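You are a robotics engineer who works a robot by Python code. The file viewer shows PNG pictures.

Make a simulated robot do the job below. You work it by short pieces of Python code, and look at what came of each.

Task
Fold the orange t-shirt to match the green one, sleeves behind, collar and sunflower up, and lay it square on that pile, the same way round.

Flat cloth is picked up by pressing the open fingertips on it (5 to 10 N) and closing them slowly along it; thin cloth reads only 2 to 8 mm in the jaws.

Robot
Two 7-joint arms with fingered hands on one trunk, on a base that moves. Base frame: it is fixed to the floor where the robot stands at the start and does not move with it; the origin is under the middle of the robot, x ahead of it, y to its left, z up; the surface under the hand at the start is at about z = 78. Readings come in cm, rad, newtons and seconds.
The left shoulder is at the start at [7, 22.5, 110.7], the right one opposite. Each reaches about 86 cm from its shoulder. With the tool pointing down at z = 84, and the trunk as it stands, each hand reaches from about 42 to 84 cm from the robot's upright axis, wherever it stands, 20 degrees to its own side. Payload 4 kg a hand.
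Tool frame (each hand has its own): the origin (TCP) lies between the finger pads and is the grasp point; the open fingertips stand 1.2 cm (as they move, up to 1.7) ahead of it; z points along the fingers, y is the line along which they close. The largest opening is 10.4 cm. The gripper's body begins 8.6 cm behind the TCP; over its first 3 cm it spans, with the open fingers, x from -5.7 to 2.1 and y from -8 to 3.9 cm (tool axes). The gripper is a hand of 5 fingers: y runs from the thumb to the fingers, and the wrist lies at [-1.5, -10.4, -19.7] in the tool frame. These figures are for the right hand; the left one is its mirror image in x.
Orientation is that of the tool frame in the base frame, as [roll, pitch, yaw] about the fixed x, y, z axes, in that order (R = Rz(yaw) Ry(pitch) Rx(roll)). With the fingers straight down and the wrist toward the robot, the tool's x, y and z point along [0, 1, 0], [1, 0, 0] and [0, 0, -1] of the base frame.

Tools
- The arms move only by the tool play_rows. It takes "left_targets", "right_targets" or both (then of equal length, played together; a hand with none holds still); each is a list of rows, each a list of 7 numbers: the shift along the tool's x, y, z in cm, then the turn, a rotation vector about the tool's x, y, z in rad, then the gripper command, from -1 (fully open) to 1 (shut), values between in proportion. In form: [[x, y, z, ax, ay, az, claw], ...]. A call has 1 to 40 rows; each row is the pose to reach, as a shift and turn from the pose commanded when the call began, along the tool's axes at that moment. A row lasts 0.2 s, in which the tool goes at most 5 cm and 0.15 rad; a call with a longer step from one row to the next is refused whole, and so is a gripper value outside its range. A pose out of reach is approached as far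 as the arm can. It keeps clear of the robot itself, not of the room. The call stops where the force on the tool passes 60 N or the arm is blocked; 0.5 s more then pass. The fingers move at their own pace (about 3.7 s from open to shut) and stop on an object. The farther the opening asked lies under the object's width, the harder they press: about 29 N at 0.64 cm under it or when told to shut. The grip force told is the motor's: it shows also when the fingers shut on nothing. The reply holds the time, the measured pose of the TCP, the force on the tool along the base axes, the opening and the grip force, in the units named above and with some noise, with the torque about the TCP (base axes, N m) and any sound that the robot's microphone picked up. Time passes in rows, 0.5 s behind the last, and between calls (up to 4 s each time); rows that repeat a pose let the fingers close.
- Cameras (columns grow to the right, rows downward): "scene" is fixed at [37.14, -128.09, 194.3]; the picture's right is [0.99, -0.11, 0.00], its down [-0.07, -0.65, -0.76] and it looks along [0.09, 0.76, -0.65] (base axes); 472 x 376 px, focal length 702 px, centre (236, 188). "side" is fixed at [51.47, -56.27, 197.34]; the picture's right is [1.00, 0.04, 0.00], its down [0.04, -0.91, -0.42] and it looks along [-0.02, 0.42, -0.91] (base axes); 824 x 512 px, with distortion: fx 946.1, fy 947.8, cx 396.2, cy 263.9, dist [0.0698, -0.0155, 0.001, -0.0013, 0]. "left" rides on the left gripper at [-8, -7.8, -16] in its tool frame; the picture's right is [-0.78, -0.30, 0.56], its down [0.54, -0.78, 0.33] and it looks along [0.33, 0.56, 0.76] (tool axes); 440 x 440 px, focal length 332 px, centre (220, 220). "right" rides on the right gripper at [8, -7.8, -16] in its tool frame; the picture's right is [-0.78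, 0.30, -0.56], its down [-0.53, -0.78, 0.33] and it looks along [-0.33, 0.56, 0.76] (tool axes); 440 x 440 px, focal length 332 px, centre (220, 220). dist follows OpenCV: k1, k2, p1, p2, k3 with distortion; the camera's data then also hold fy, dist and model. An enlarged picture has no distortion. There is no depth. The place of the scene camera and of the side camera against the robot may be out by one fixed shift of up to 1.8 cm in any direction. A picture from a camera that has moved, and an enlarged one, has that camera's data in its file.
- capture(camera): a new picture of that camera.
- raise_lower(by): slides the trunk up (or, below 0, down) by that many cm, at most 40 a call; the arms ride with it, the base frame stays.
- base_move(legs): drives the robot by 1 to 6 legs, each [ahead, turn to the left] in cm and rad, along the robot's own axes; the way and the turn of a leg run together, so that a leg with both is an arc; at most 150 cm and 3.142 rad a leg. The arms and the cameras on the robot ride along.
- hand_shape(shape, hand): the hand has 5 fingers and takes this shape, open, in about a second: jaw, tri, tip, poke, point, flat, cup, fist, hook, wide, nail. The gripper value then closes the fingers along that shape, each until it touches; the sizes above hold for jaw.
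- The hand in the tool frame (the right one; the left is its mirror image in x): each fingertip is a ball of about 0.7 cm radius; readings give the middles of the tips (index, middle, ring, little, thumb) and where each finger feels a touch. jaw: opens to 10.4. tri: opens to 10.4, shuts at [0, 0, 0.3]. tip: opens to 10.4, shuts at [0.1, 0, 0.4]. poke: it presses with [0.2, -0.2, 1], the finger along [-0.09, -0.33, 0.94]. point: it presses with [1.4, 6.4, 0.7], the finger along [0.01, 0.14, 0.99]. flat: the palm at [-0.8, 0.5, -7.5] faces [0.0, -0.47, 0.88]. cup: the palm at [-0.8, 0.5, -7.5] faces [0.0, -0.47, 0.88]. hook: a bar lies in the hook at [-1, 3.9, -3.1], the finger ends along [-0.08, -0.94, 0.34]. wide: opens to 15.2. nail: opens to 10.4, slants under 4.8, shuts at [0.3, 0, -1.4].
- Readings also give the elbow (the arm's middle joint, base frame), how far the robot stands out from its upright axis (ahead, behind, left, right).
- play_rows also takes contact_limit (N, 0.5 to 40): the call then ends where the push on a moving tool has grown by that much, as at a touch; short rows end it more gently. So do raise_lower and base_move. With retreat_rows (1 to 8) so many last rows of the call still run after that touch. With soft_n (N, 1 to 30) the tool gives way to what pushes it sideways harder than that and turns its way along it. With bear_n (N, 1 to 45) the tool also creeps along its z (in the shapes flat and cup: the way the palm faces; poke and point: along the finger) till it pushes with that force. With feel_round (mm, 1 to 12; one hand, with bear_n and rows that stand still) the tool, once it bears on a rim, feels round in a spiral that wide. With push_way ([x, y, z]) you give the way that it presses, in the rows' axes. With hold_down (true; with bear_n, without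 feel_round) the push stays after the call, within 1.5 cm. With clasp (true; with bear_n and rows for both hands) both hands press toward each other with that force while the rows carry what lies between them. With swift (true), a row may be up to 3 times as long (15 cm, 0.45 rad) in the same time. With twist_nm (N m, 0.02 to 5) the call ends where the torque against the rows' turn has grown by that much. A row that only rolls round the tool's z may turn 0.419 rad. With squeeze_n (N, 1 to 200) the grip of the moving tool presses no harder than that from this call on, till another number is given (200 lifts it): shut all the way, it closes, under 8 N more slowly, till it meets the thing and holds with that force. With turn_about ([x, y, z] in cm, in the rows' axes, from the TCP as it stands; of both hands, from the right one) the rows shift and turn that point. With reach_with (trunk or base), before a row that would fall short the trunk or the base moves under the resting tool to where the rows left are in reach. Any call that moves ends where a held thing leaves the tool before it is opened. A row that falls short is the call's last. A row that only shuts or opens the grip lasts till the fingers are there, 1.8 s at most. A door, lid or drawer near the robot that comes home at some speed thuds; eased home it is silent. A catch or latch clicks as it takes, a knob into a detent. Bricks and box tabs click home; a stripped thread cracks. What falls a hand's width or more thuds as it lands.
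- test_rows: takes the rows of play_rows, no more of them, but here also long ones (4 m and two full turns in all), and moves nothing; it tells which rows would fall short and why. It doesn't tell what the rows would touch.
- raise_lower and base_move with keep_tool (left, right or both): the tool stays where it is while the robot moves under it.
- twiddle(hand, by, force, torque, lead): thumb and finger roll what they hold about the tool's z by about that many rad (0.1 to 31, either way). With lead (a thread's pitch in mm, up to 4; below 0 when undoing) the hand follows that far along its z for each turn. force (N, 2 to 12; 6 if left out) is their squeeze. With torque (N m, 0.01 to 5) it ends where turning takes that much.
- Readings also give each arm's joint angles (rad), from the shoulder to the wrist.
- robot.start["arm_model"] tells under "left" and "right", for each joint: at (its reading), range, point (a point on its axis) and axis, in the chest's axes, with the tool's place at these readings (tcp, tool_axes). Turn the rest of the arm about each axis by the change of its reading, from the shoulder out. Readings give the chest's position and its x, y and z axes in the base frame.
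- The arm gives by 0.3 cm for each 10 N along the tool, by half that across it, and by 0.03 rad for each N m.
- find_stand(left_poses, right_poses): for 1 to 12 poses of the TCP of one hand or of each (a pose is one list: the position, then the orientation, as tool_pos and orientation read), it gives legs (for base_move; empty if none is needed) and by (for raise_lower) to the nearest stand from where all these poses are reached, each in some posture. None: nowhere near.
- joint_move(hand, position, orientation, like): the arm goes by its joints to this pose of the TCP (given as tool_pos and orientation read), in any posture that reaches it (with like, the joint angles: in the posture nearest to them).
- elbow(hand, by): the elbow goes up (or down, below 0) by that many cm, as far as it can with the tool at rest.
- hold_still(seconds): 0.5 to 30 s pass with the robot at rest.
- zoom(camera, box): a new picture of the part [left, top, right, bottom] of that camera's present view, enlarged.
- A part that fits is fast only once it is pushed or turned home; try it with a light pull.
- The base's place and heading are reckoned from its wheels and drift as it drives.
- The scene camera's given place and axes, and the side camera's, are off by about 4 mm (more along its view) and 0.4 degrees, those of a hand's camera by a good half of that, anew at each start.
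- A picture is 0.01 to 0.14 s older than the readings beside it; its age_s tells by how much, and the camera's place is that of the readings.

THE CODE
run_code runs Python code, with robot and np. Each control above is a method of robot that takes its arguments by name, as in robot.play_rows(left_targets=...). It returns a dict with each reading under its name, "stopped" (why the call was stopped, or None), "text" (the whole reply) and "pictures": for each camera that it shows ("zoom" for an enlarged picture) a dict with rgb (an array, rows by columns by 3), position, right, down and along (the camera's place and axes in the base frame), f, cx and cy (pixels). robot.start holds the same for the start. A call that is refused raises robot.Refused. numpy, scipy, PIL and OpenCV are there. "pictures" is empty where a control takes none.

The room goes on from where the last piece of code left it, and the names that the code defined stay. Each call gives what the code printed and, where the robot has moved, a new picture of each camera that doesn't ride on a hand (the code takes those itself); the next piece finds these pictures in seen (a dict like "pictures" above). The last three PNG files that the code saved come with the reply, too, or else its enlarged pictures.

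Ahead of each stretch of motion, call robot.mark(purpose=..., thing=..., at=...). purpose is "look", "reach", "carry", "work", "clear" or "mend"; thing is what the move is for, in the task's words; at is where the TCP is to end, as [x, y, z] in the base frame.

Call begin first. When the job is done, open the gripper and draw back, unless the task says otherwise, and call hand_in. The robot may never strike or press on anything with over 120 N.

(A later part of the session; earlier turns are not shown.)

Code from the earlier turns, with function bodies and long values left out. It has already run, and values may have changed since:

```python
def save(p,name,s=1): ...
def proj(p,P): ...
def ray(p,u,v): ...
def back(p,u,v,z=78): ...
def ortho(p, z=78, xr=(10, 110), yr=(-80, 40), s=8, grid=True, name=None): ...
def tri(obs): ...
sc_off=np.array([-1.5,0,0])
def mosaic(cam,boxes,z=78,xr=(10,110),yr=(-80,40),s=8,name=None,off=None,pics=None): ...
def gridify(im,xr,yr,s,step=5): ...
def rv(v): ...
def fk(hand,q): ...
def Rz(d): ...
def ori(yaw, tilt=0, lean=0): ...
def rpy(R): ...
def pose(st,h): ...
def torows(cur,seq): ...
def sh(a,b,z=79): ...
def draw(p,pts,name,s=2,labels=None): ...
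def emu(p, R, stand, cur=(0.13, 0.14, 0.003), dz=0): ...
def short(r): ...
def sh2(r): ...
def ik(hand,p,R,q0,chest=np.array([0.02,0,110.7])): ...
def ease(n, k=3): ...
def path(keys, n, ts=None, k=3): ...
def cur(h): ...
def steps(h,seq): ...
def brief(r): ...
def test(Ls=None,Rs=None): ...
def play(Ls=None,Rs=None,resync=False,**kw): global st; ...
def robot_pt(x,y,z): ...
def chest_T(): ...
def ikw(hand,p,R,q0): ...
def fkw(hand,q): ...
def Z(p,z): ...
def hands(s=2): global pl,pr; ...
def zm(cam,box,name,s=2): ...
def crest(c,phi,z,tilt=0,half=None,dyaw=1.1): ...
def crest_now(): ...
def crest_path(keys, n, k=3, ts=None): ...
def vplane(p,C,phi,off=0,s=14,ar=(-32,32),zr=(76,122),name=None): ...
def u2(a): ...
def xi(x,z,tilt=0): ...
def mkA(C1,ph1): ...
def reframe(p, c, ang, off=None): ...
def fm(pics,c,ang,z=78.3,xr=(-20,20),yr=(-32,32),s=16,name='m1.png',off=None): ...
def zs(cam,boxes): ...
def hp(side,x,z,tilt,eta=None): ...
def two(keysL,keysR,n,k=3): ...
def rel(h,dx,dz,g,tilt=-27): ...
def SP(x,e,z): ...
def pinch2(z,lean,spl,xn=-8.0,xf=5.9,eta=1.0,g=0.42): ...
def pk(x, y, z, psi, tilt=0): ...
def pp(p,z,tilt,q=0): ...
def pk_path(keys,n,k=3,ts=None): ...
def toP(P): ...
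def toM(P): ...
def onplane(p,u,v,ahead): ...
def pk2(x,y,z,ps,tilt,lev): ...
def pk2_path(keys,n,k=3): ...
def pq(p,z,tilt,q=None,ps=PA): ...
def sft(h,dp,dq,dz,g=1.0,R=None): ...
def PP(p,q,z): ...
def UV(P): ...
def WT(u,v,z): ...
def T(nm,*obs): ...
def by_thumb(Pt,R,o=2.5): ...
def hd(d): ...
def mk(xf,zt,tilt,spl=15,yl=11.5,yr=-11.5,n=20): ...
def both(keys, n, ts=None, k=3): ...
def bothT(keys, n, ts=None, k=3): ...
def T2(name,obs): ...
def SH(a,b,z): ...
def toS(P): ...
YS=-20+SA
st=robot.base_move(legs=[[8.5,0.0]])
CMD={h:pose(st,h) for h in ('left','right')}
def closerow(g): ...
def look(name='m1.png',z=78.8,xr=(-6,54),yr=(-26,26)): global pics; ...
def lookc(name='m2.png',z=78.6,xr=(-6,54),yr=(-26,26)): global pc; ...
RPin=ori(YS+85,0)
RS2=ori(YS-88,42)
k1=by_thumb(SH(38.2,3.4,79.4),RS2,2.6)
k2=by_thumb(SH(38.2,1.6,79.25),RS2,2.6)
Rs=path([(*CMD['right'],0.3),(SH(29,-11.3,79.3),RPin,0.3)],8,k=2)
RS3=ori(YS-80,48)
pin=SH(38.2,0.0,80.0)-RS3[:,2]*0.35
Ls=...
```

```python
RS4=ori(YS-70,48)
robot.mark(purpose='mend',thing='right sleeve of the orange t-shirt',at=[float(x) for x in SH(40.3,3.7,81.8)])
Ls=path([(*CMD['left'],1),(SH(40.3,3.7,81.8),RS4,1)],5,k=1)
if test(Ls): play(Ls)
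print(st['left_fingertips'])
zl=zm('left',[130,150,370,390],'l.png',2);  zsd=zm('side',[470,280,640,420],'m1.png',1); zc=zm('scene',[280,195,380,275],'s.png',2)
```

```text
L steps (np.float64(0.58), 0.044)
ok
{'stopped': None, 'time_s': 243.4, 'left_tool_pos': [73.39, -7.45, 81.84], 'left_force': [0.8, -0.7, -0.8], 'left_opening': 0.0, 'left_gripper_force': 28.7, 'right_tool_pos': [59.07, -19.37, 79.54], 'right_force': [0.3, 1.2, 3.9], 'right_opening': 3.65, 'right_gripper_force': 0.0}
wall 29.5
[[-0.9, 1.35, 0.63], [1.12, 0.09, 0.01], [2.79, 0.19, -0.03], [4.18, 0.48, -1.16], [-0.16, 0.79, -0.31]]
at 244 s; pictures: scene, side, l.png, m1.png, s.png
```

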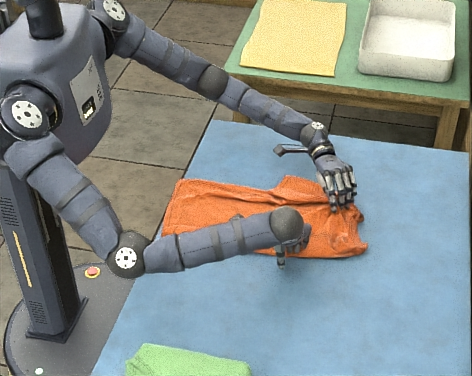

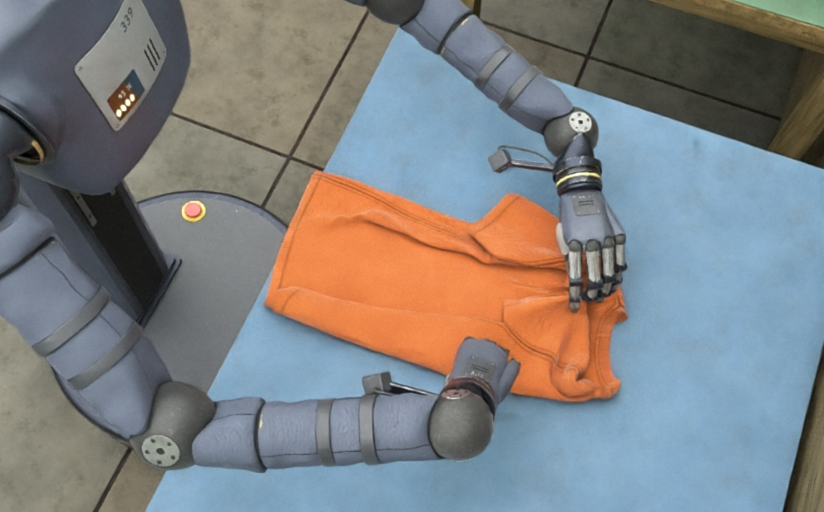

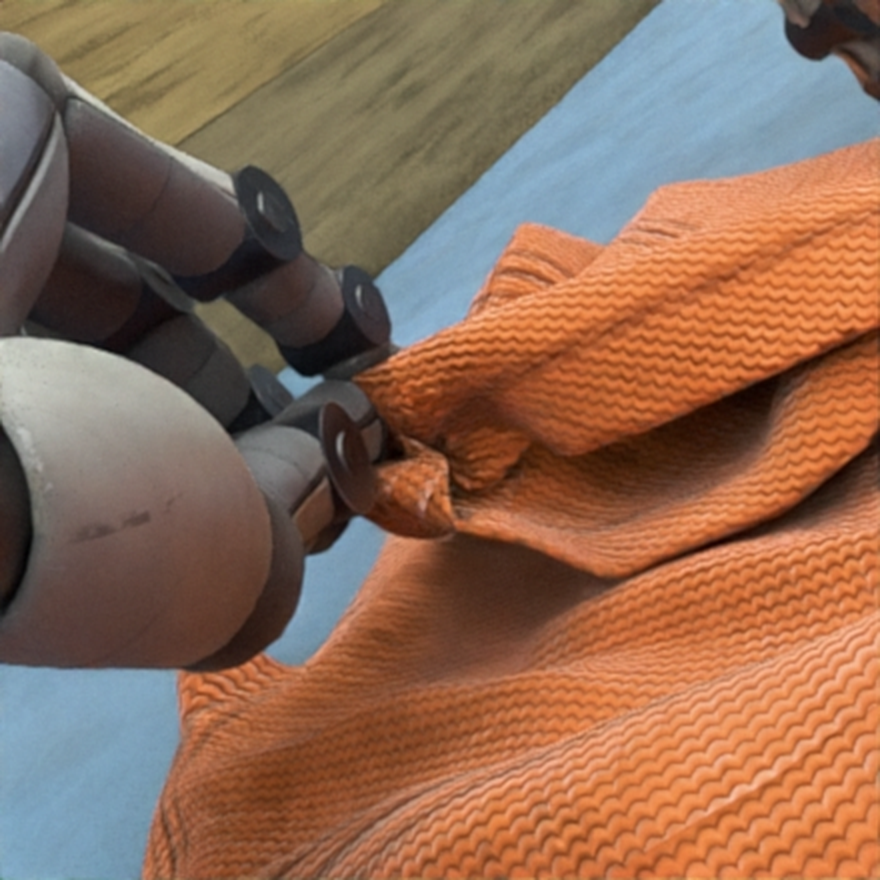

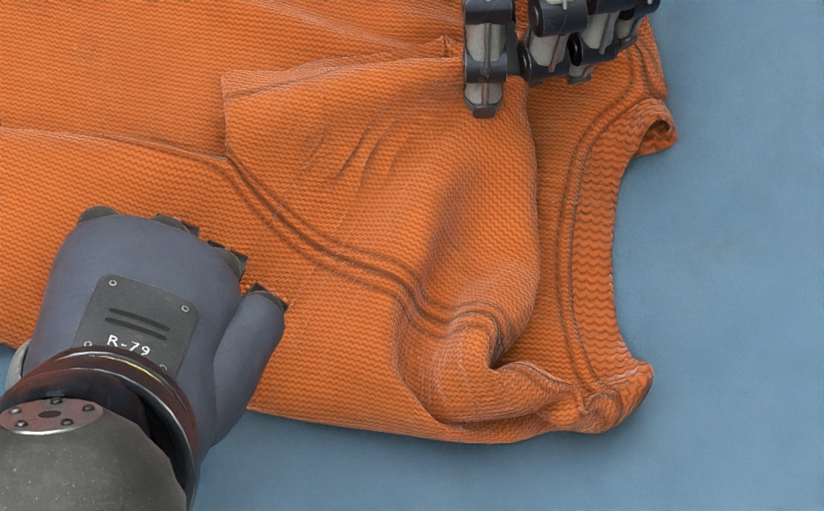

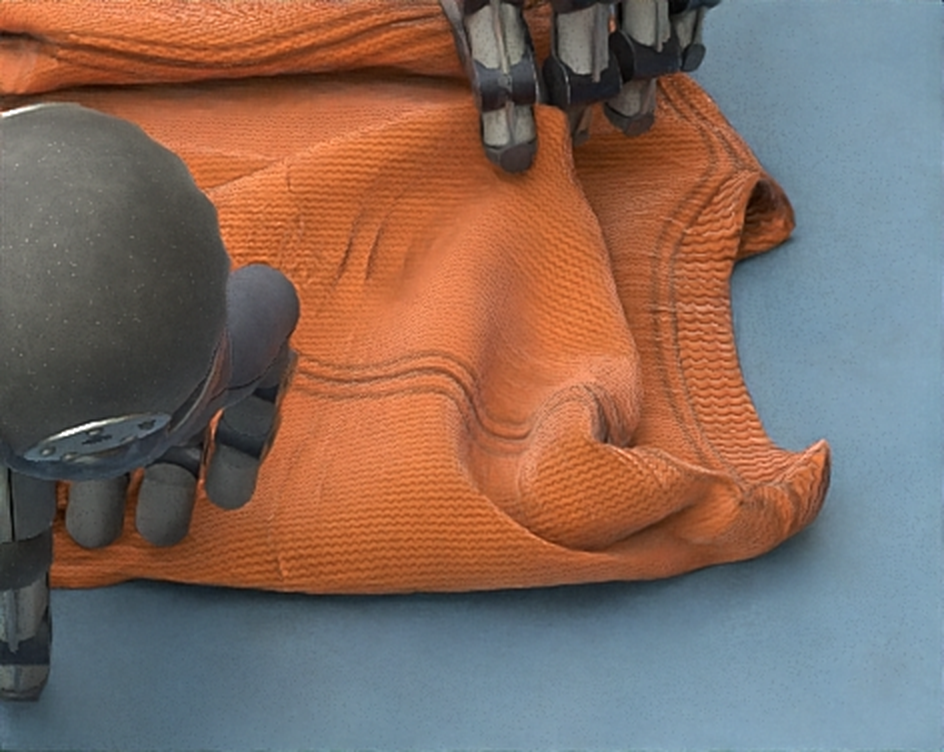

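```python
pl0,Rl0=CMD['left']; pr0,Rr0=pose(st,'right')
robot.mark(purpose='clear',thing='right sleeve of the orange t-shirt',at=[float(x) for x in SH(31,19,88)])
Ls=path([(pl0,Rl0,1),(SH(39.7,3.5,81.6),Rl0,0.9),(SH(39.7,3.6,81.7),Rl0,0.4),(SH(39,7,85.5),ori(YS-72,40),0.3),(SH(31,19,88),ori(YS-70,5),0.3)],18,ts=[0,.1,.35,.55,1],k=1)
RSh=ori(YS+60,0)
Rs=path([(*CMD['right'],0.3),(CMD['right'][0],Rr0,0.3),(pr0+[0,0,3.5],Rr0,0.3),(SH(38,-9,87),RSh,0.3),(SH(40.6,-7.6,86),RSh,0.3)],18,ts=[0,.35,.55,.85,1],k=1)
if test(Ls,Rs):
    play(Ls,Rs)
    look(); lookc(); pr=robot.capture(camera='right')['pictures']['right']; save(pr,'r.png',2)
```

```text
L steps (np.float64(2.39), 0.08)
R steps (np.float64(2.56), 0.084)
ok
{'stopped': None, 'time_s': 247.7, 'left_tool_pos': [67.81, 9.57, 87.97], 'left_force': [0.8, -0.5, 0.8], 'left_opening': 3.65, 'left_gripper_force': 0.0, 'right_tool_pos': [71.2, -18.49, 85.98], 'right_force': [-0.2, 0.5, 0.5], 'right_opening': 3.53, 'right_gripper_force': 0.1}
wall 42.6
at 248 s; pictures: scene, side, m1.png, m2.png, r.png
```

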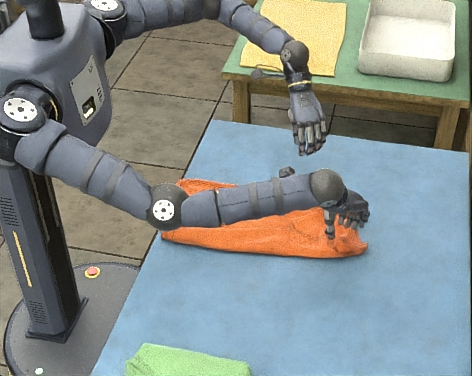

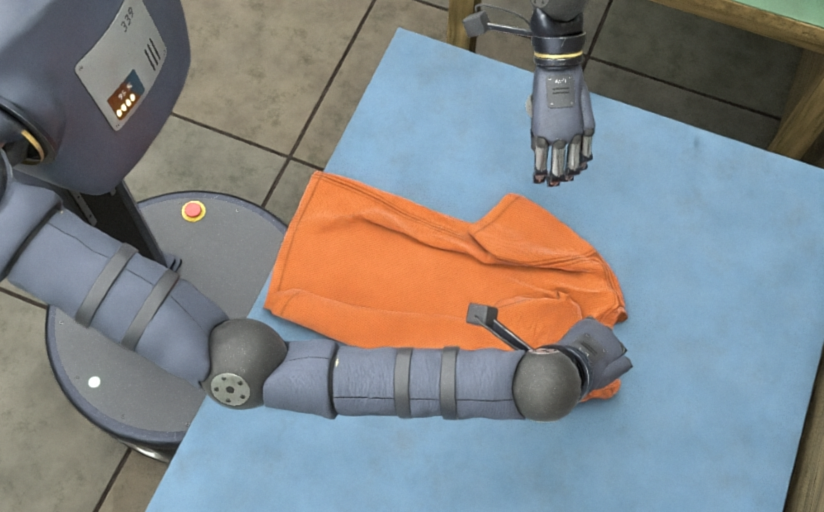

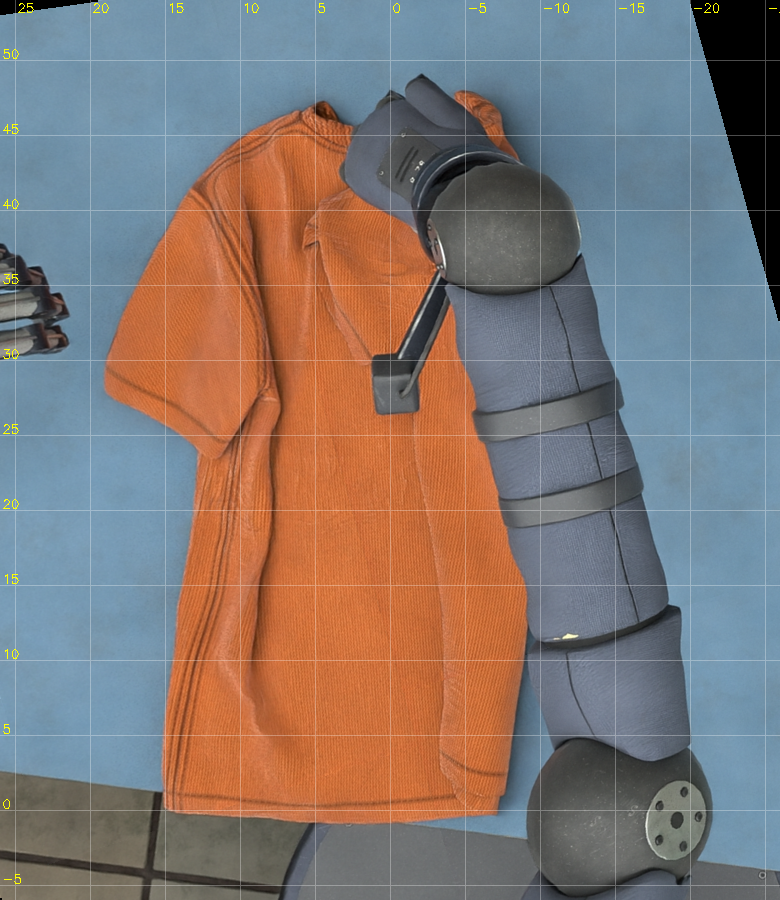

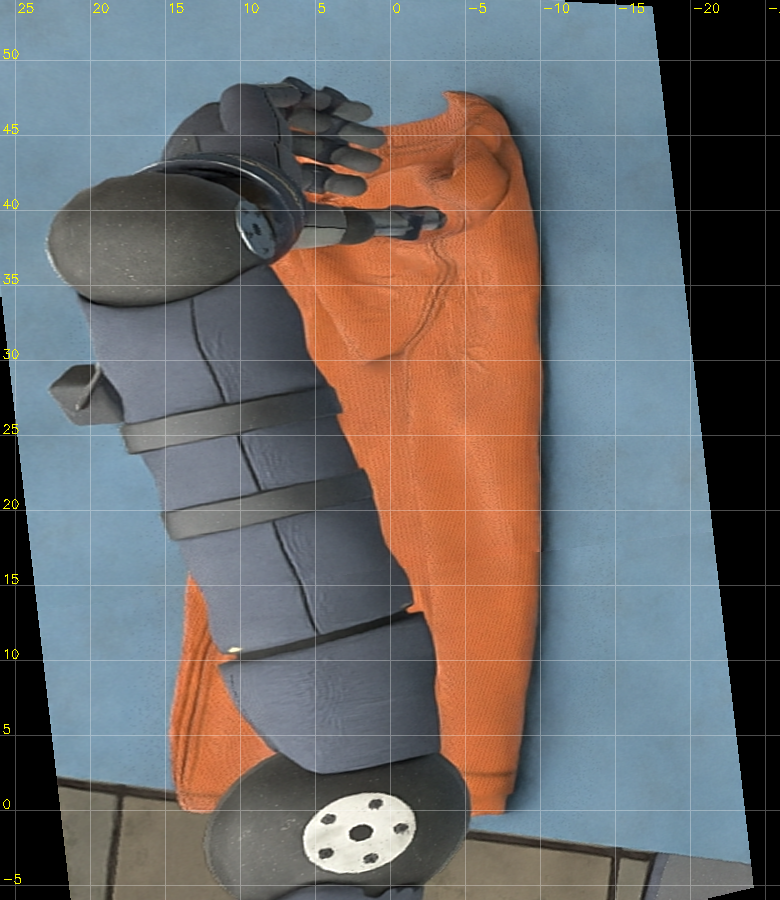

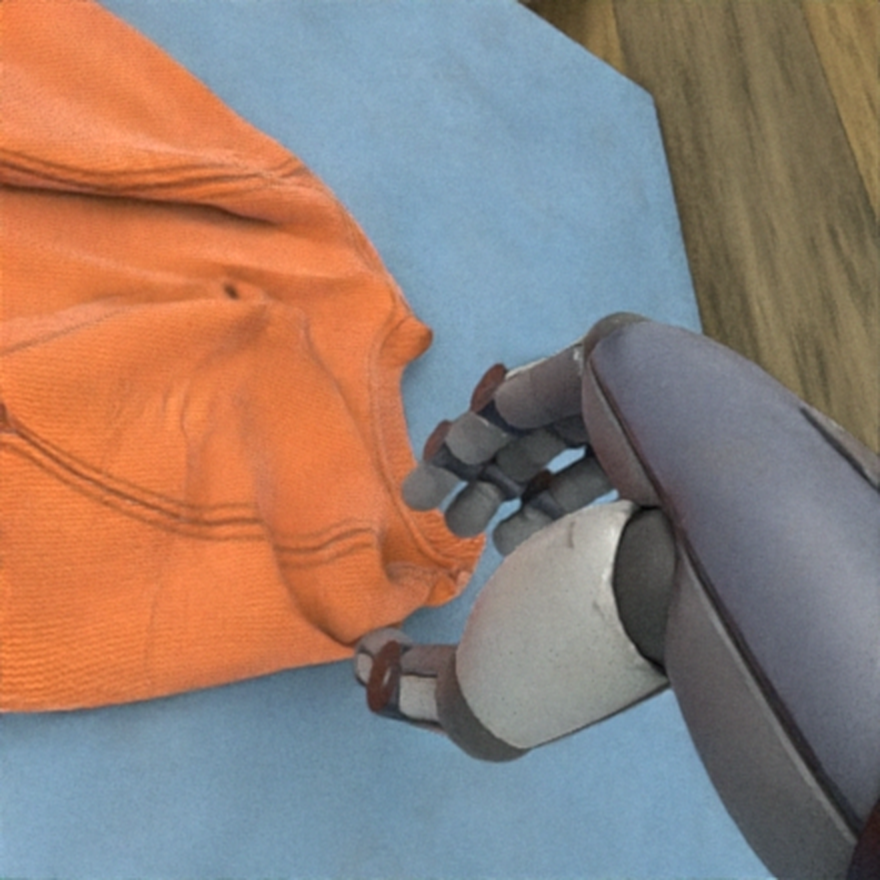

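```python
zr=zm('right',[100,215,260,375],'r.png',2); zc=zm('scene',[310,205,380,265],'s.png',2); zl=zm('left',[90,80,240,230],'l.png',2)
```

```text
at 248 s; pictures: r.png, s.png, l.png
```

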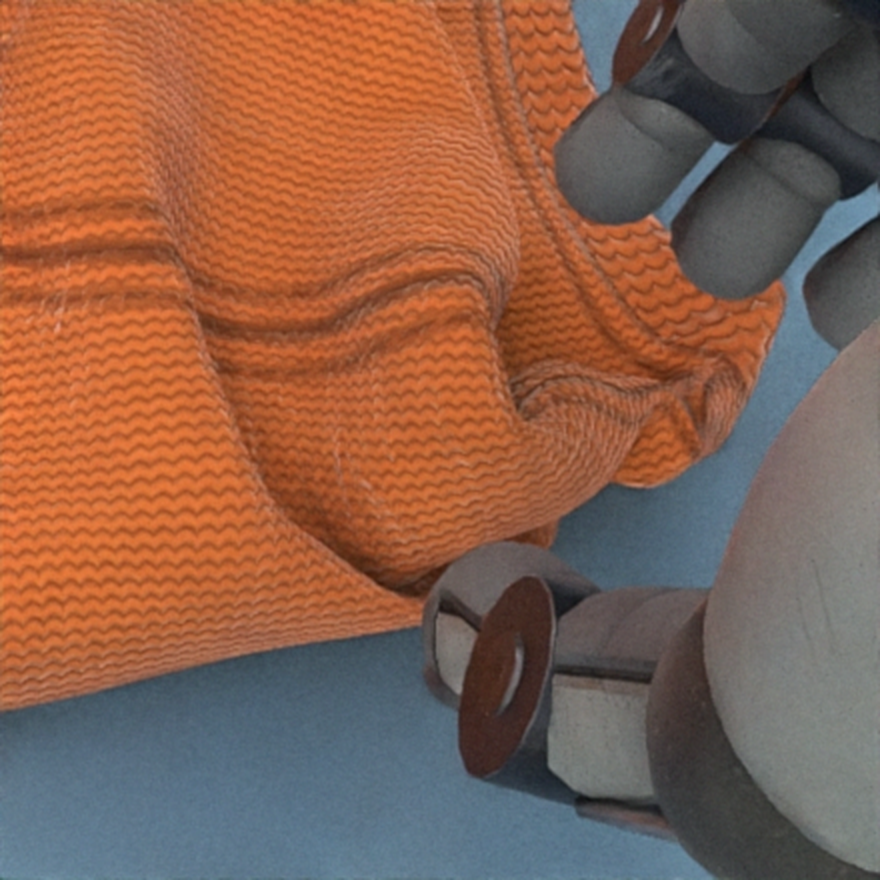

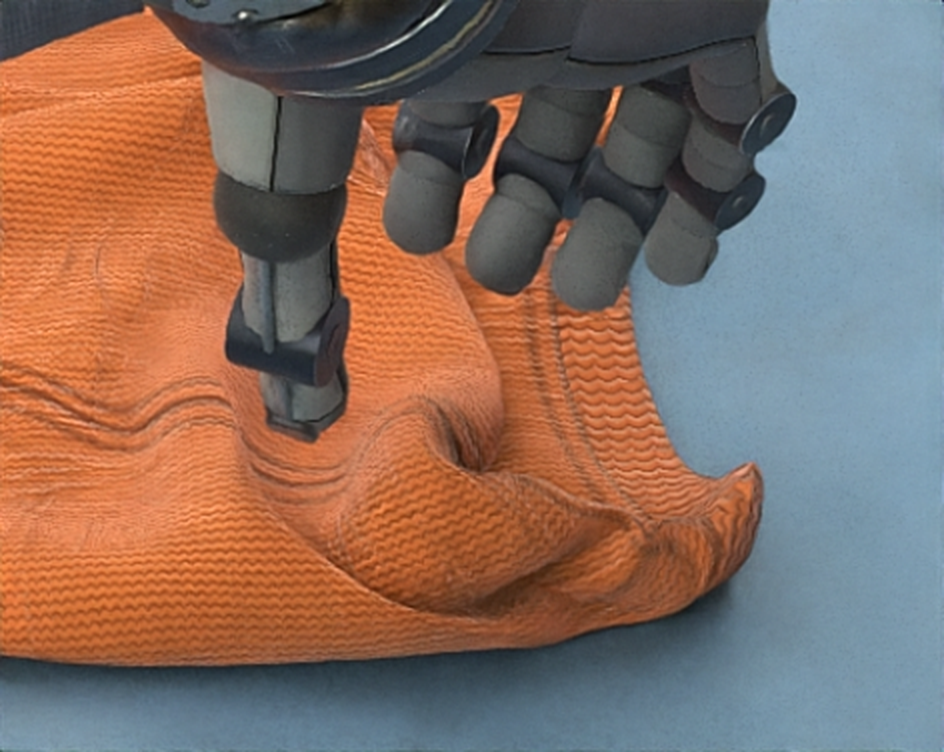

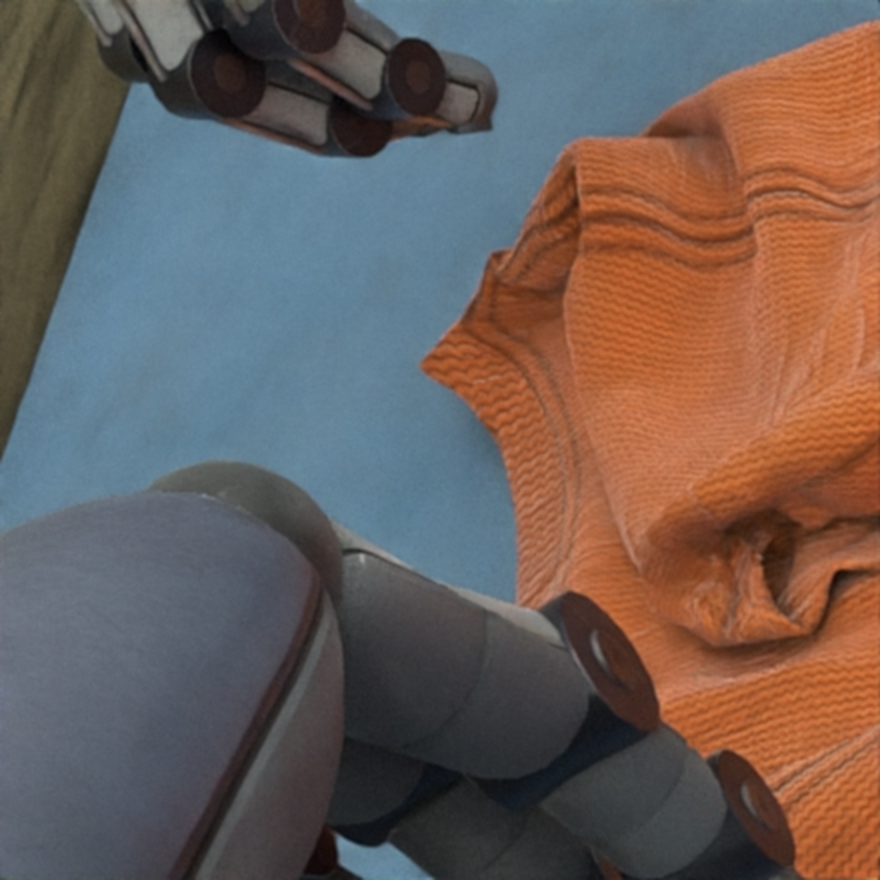

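```python
X=T2('shoulder seam',[(zr,472/2,278/2),(zl,583/2,215/2),(zc,425/2,408/2,sc_off)]); print(toS(X))
V=T2('valley',[(zr,250/2,332/2),(zl,715/2,238/2),(zc,305/2,482/2,sc_off)]); print(toS(V))
RSh2=ori(YS+15,0)
ab=toS(X)
pg=SH(ab[0]-0.4,ab[1]-0.3,81.1)
robot.mark(purpose='mend',thing='right shoulder of the orange t-shirt',at=[float(x) for x in pg])
Rs=path([(*CMD['right'],0.3),(pg+[0,0,2.5],RSh2,0.35),(pg,RSh2,0.35)],9,ts=[0,.7,1],k=1)
Rs+=[(pg,RSh2,g) for g in (0.5,0.65,0.8,1,1,1)]
if test(None,Rs):
    play(None,Rs); print(st['right_fingertips'])
    zr=zm('right',[100,200,280,380],'r.png',2); zc=zm('scene',[310,205,380,265],'s.png',2); zl=zm('left',[90,80,240,230],'l.png',2)
```

```text
shoulder seam [ 72.64 -16.64  81.37] [0.05 0.16 0.14] [74.   9.2]
[41.6 -5.5]
valley [ 70.65 -16.28  79.23] [0.23 0.3  0.12] [72.   8.9]
[39.6 -5.6]
R steps (np.float64(1.13), 0.14)
ok
{'stopped': None, 'time_s': 251.8, 'left_tool_pos': [67.84, 9.51, 87.98], 'left_force': [0.9, -0.6, 0.7], 'left_opening': 3.65, 'left_gripper_force': 0.1, 'right_tool_pos': [72.15, -16.83, 81.06], 'right_force': [-0.7, 1.1, -1.1], 'right_opening': 0.49, 'right_gripper_force': 28.8}
wall 37.0
[[0.19, 1.11, 0.38], [-1.15, 0.88, 0.27], [-2.76, 0.48, 0.06], [-4.34, 0.69, -1.23], [-0.21, 0.21, -0.2]]
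at 252 s; pictures: scene, side, r.png, s.png, l.png
```

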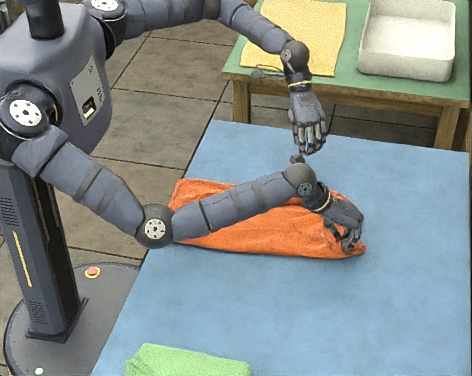

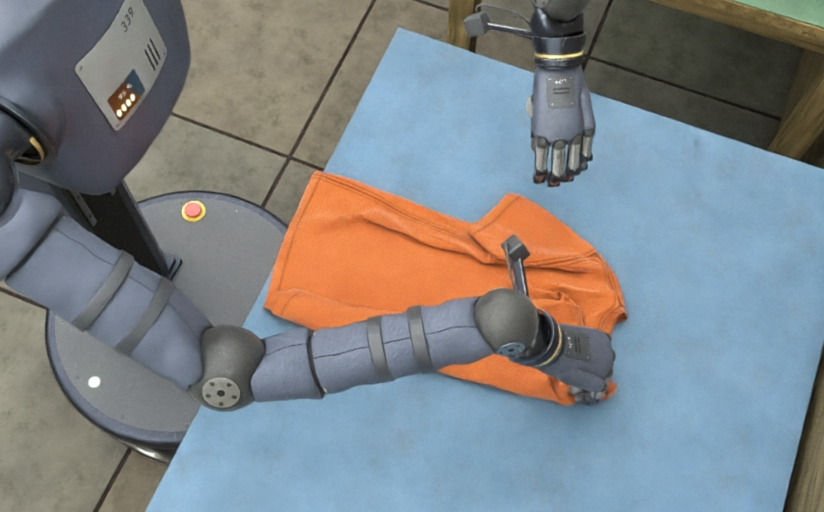

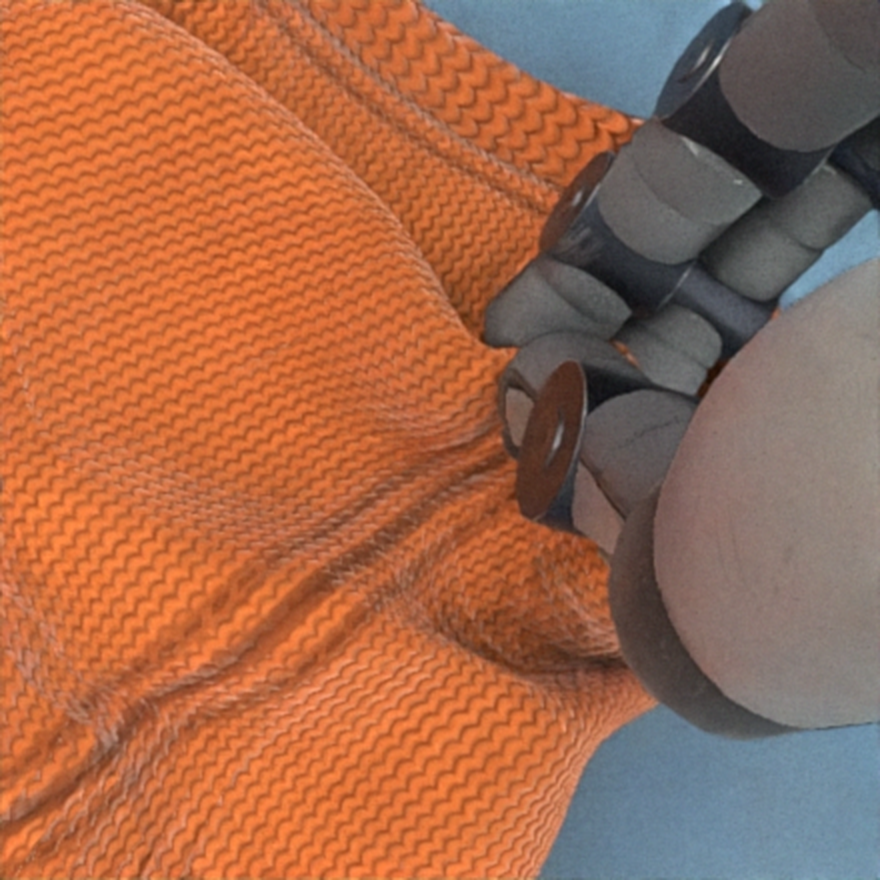

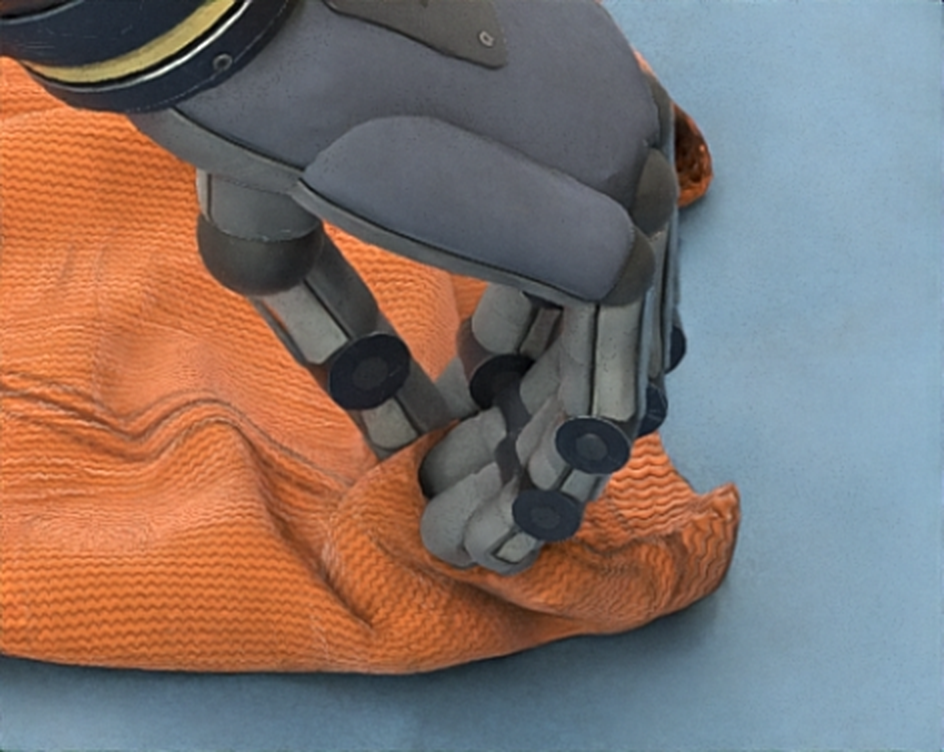

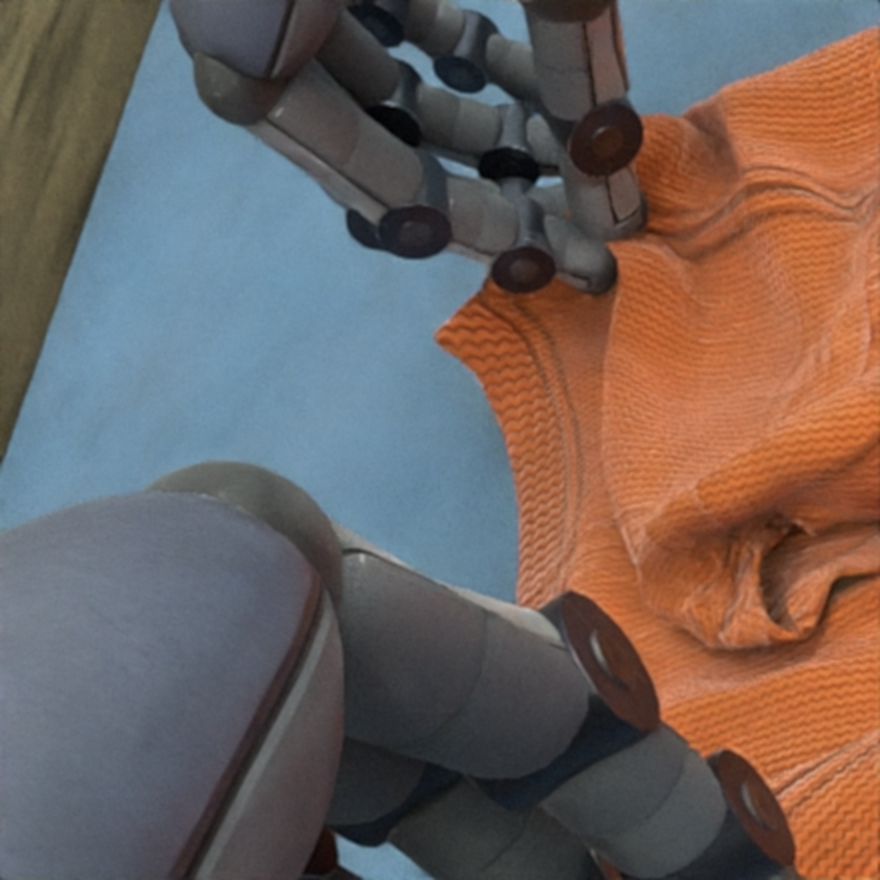

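```python
pe=SH(44.2,-4.9,81.4)
robot.mark(purpose='mend',thing='right shoulder of the orange t-shirt',at=[float(x) for x in pe])
Rs=path([(*CMD['right'],1),(SH(42.6,-5.4,81.9),RSh2,1),(pe,RSh2,1)],6,k=1)
if test(None,Rs):
    play(None,Rs); print(st['right_fingertips'])
    zr=zm('right',[60,170,300,410],'r.png',2); zc=zm('scene',[290,195,390,275],'s.png',2); zl=zm('left',[70,80,240,250],'l.png',2)
```

```text
R steps (np.float64(0.71), 0.0)
ok
{'stopped': None, 'time_s': 253.4, 'left_tool_pos': [67.84, 9.52, 87.98], 'left_force': [0.7, -0.5, 0.8], 'left_opening': 3.65, 'left_gripper_force': 0.1, 'right_tool_pos': [75.27, -16.64, 81.37], 'right_force': [-0.4, 0.8, 0.2], 'right_opening': 0.04, 'right_gripper_force': 28.7}
wall 22.1
[[0.76, 1.01, 0.46], [-1.17, 0.53, 0.34], [-2.8, 0.19, -0.05], [-4.19, 0.39, -1.18], [0.17, 0.29, -0.1]]
at 254 s; pictures: scene, side, r.png, s.png, l.png
```

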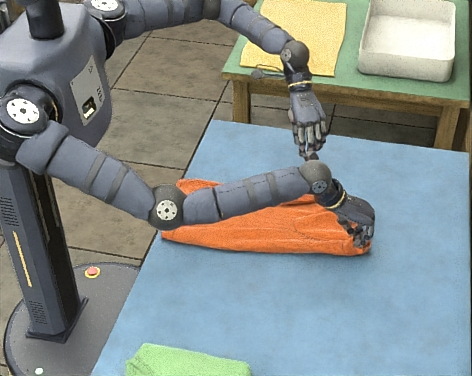

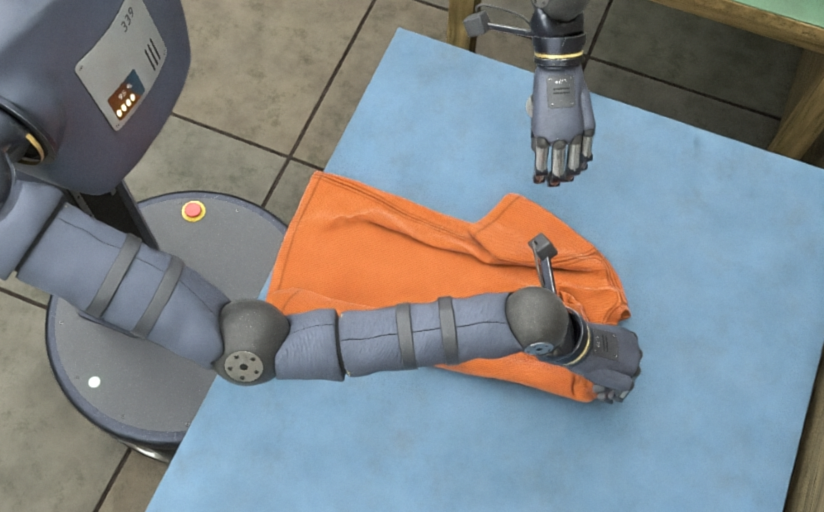

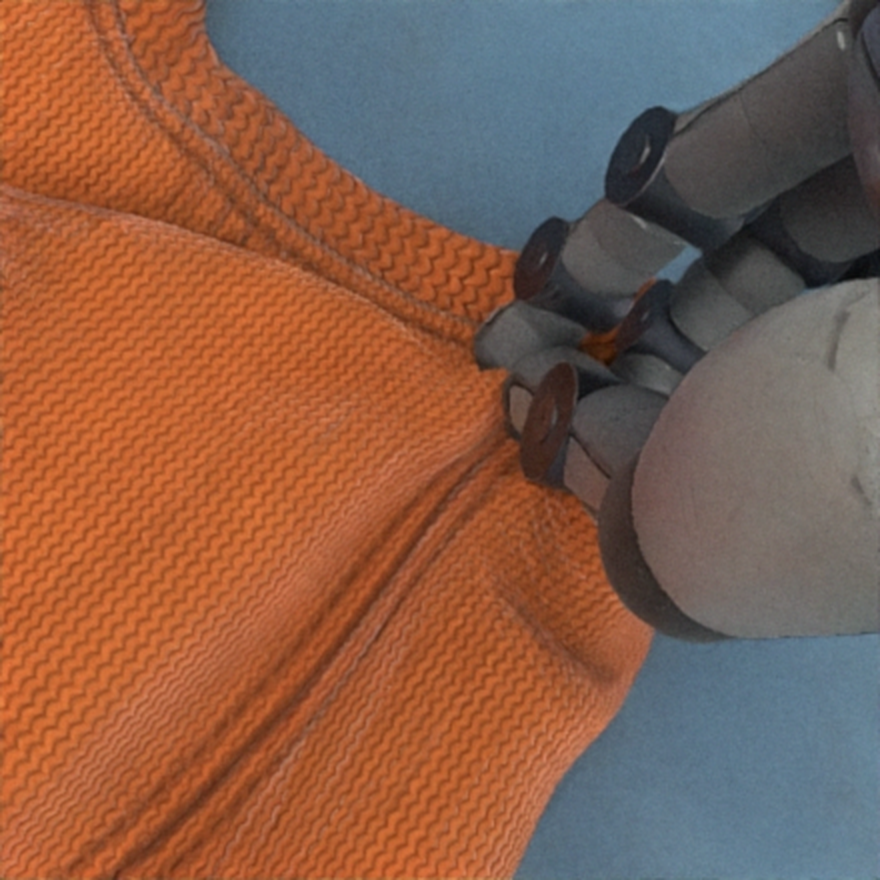

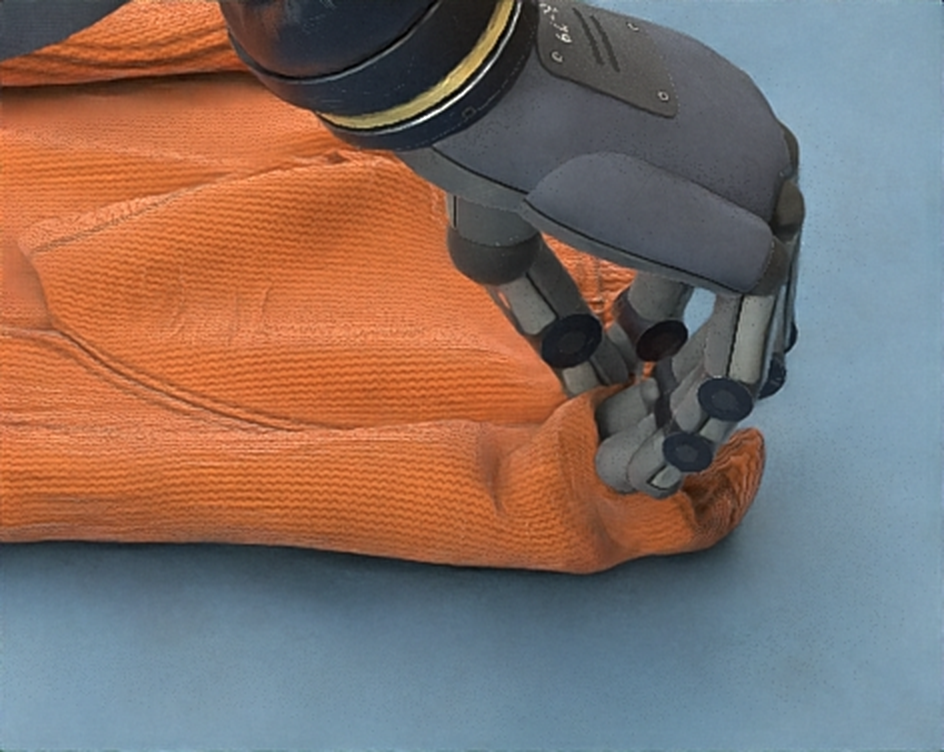

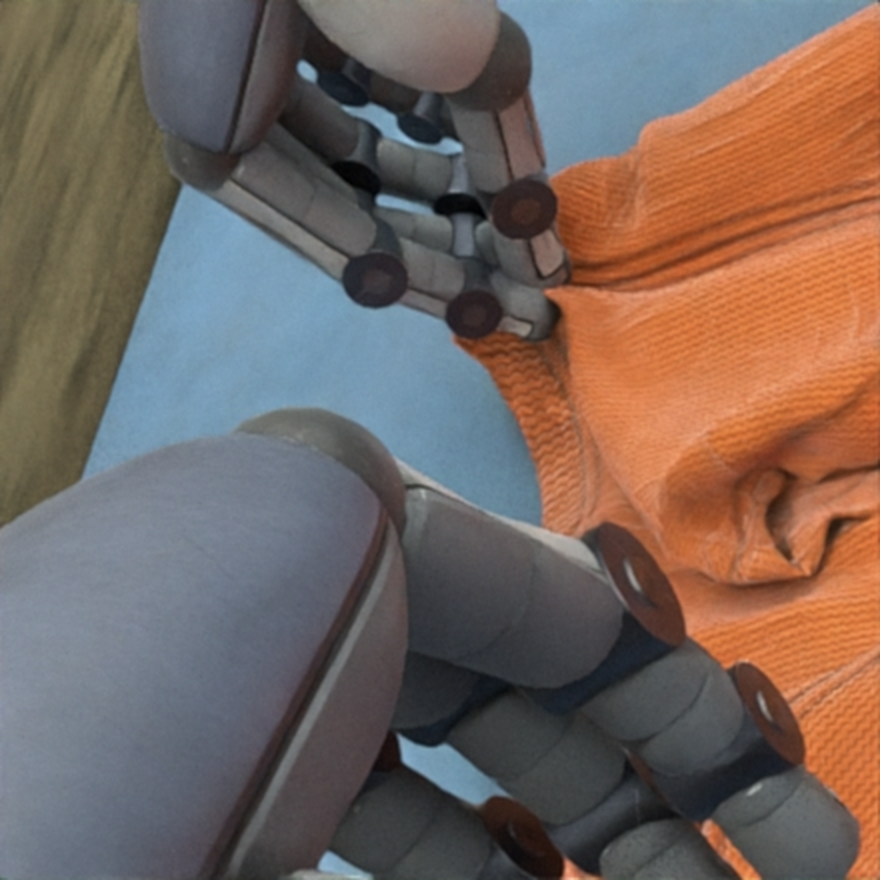

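```python
p0,R0_=CMD['right']; yv=R0_[:,1]
robot.mark(purpose='clear',thing='orange t-shirt',at=[float(x) for x in SH(1,-1,92)])
Rs=path([(p0,R0_,1),(p0+yv*0.3+[0,0,0.1],R0_,0.8),(p0+yv*1.2+[0,0,0.6],R0_,0.45),(p0+yv*1.2+[0,0,5],R0_,0.3),(SH(24,-6,92),ori(YS+50,0),0.3),(SH(1,-1,92),ori(YS+80,5),0.3)],24,ts=[0,.07,.2,.34,.66,1],k=1)
if test(None,Rs):
    play(None,Rs)
    look(); lookc(); pr=robot.capture(camera='right')['pictures']['right']; save(pr,'r.png',2)
```

```text
R steps (np.float64(3.9), 0.083)
ok
{'stopped': None, 'time_s': 259.0, 'left_tool_pos': [67.82, 9.5, 88.01], 'left_force': [0.4, -0.7, 0.0], 'left_opening': 3.65, 'left_gripper_force': 0.1, 'right_tool_pos': [34.05, -3.07, 91.99], 'right_force': [1.1, -0.4, 0.4], 'right_opening': 3.53, 'right_gripper_force': 0.0}
wall 26.7
at 259 s; pictures: scene, side, m1.png, m2.png, r.png
```

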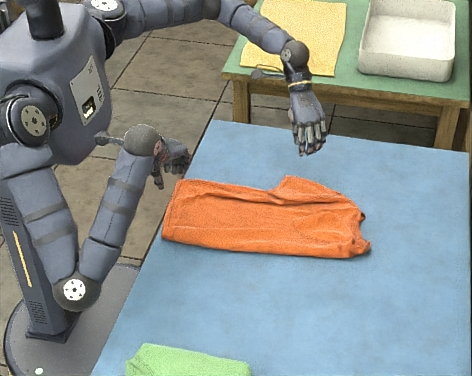

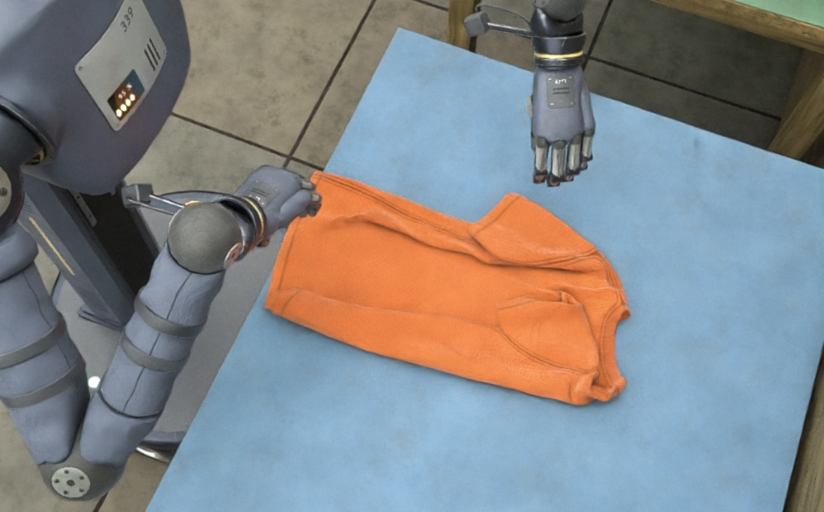

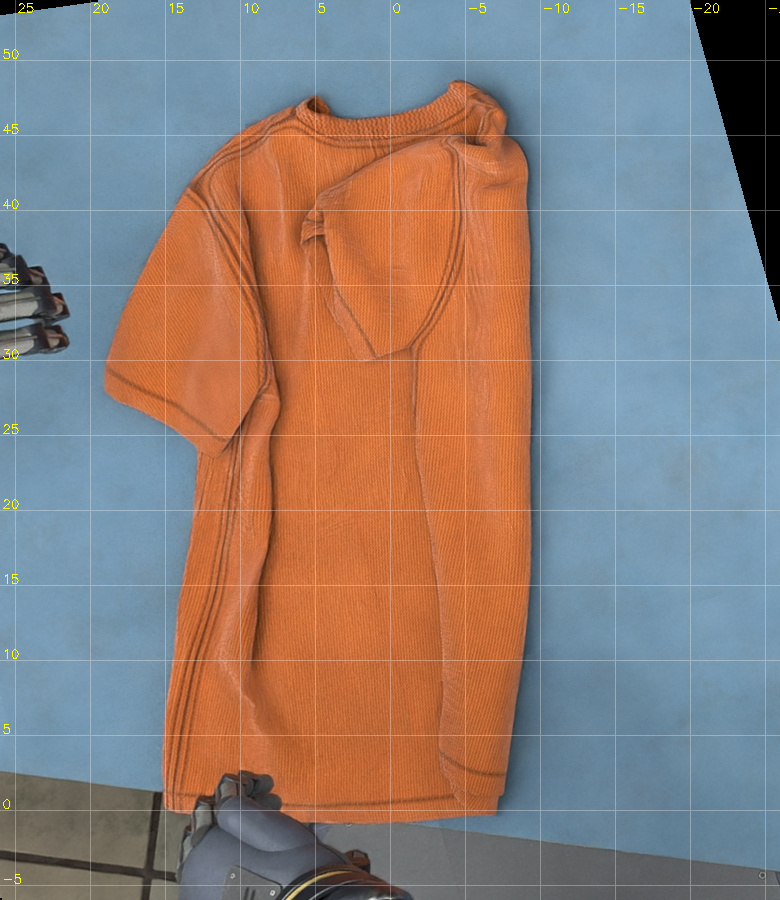

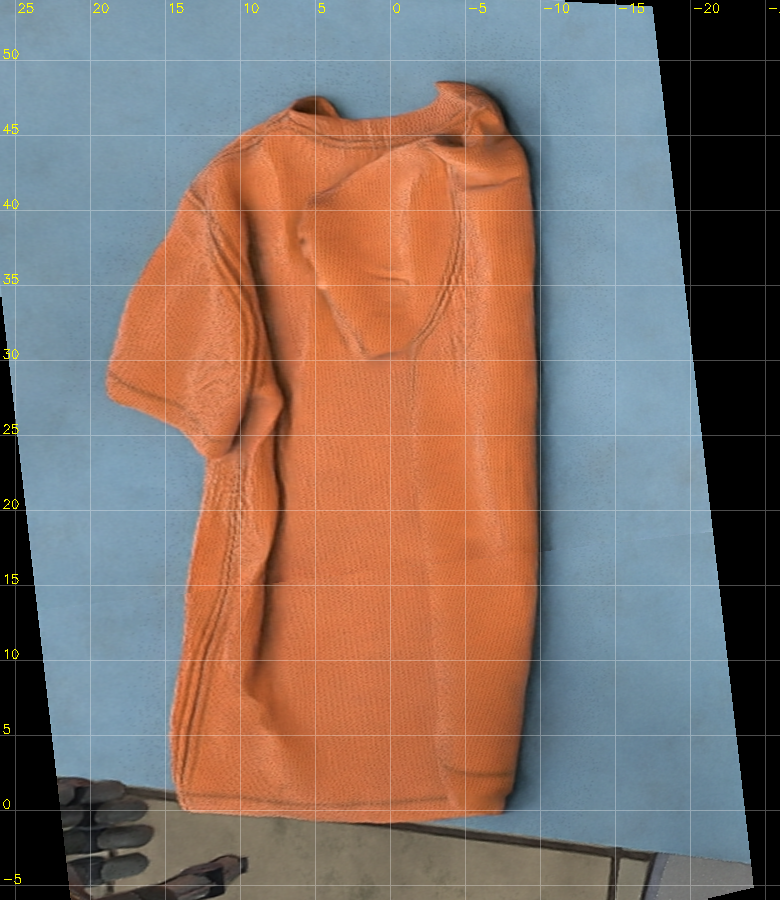

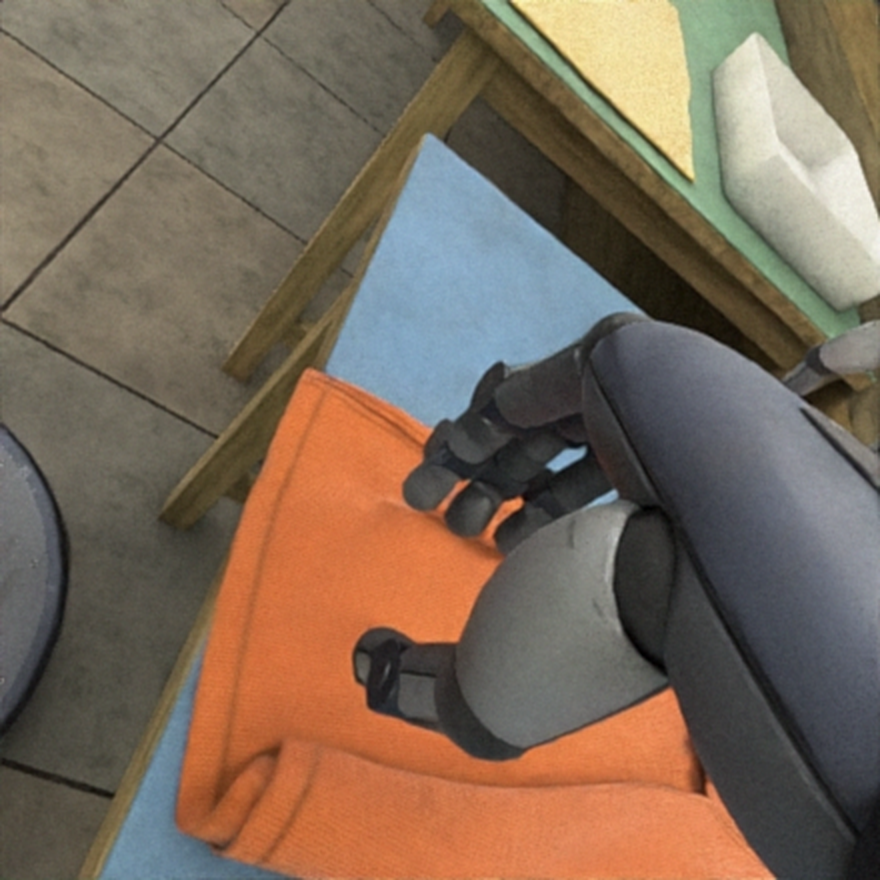

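```python
RD=ori(YS-70); RE=ori(YS+88)
yD=RD[:,1]; pD=SH(28,19,0)+1.4*yD; pD[2]=81.6
pE=SH(3.0,13.9,81.4)
robot.mark(purpose='reach',thing='left sleeve and hem corner of the orange t-shirt',at=[float(x) for x in pD])
Ls=path([(*CMD['left'],0.3),(pD+[0,0,3],RD,0.3),(pD,RD,0.3)],10,ts=[0,.7,1])
Rs=path([(*CMD['right'],0.3),(SH(2.6,12,85.5),RE,0.5),(pE,RE,0.5)],10,ts=[0,.72,1])
if test(Ls,Rs):
    play(Ls,Rs); hands()
    zsd=zm('side',[280,130,560,290],'m1.png',1)
```

```text
L steps (np.float64(1.09), 0.018)
R steps (np.float64(3.12), 0.033)
ok
{'stopped': None, 'time_s': 261.4, 'left_tool_pos': [65.09, 8.86, 81.63], 'left_force': [1.5, -0.3, -0.2], 'left_opening': 3.65, 'left_gripper_force': 0.2, 'right_tool_pos': [39.38, 11.1, 81.34], 'right_force': [-0.5, -0.3, 0.4], 'right_opening': 2.58, 'right_gripper_force': 0.1}
wall 2.9
at 261 s; pictures: scene, side, l.png, r.png, m1.png
```

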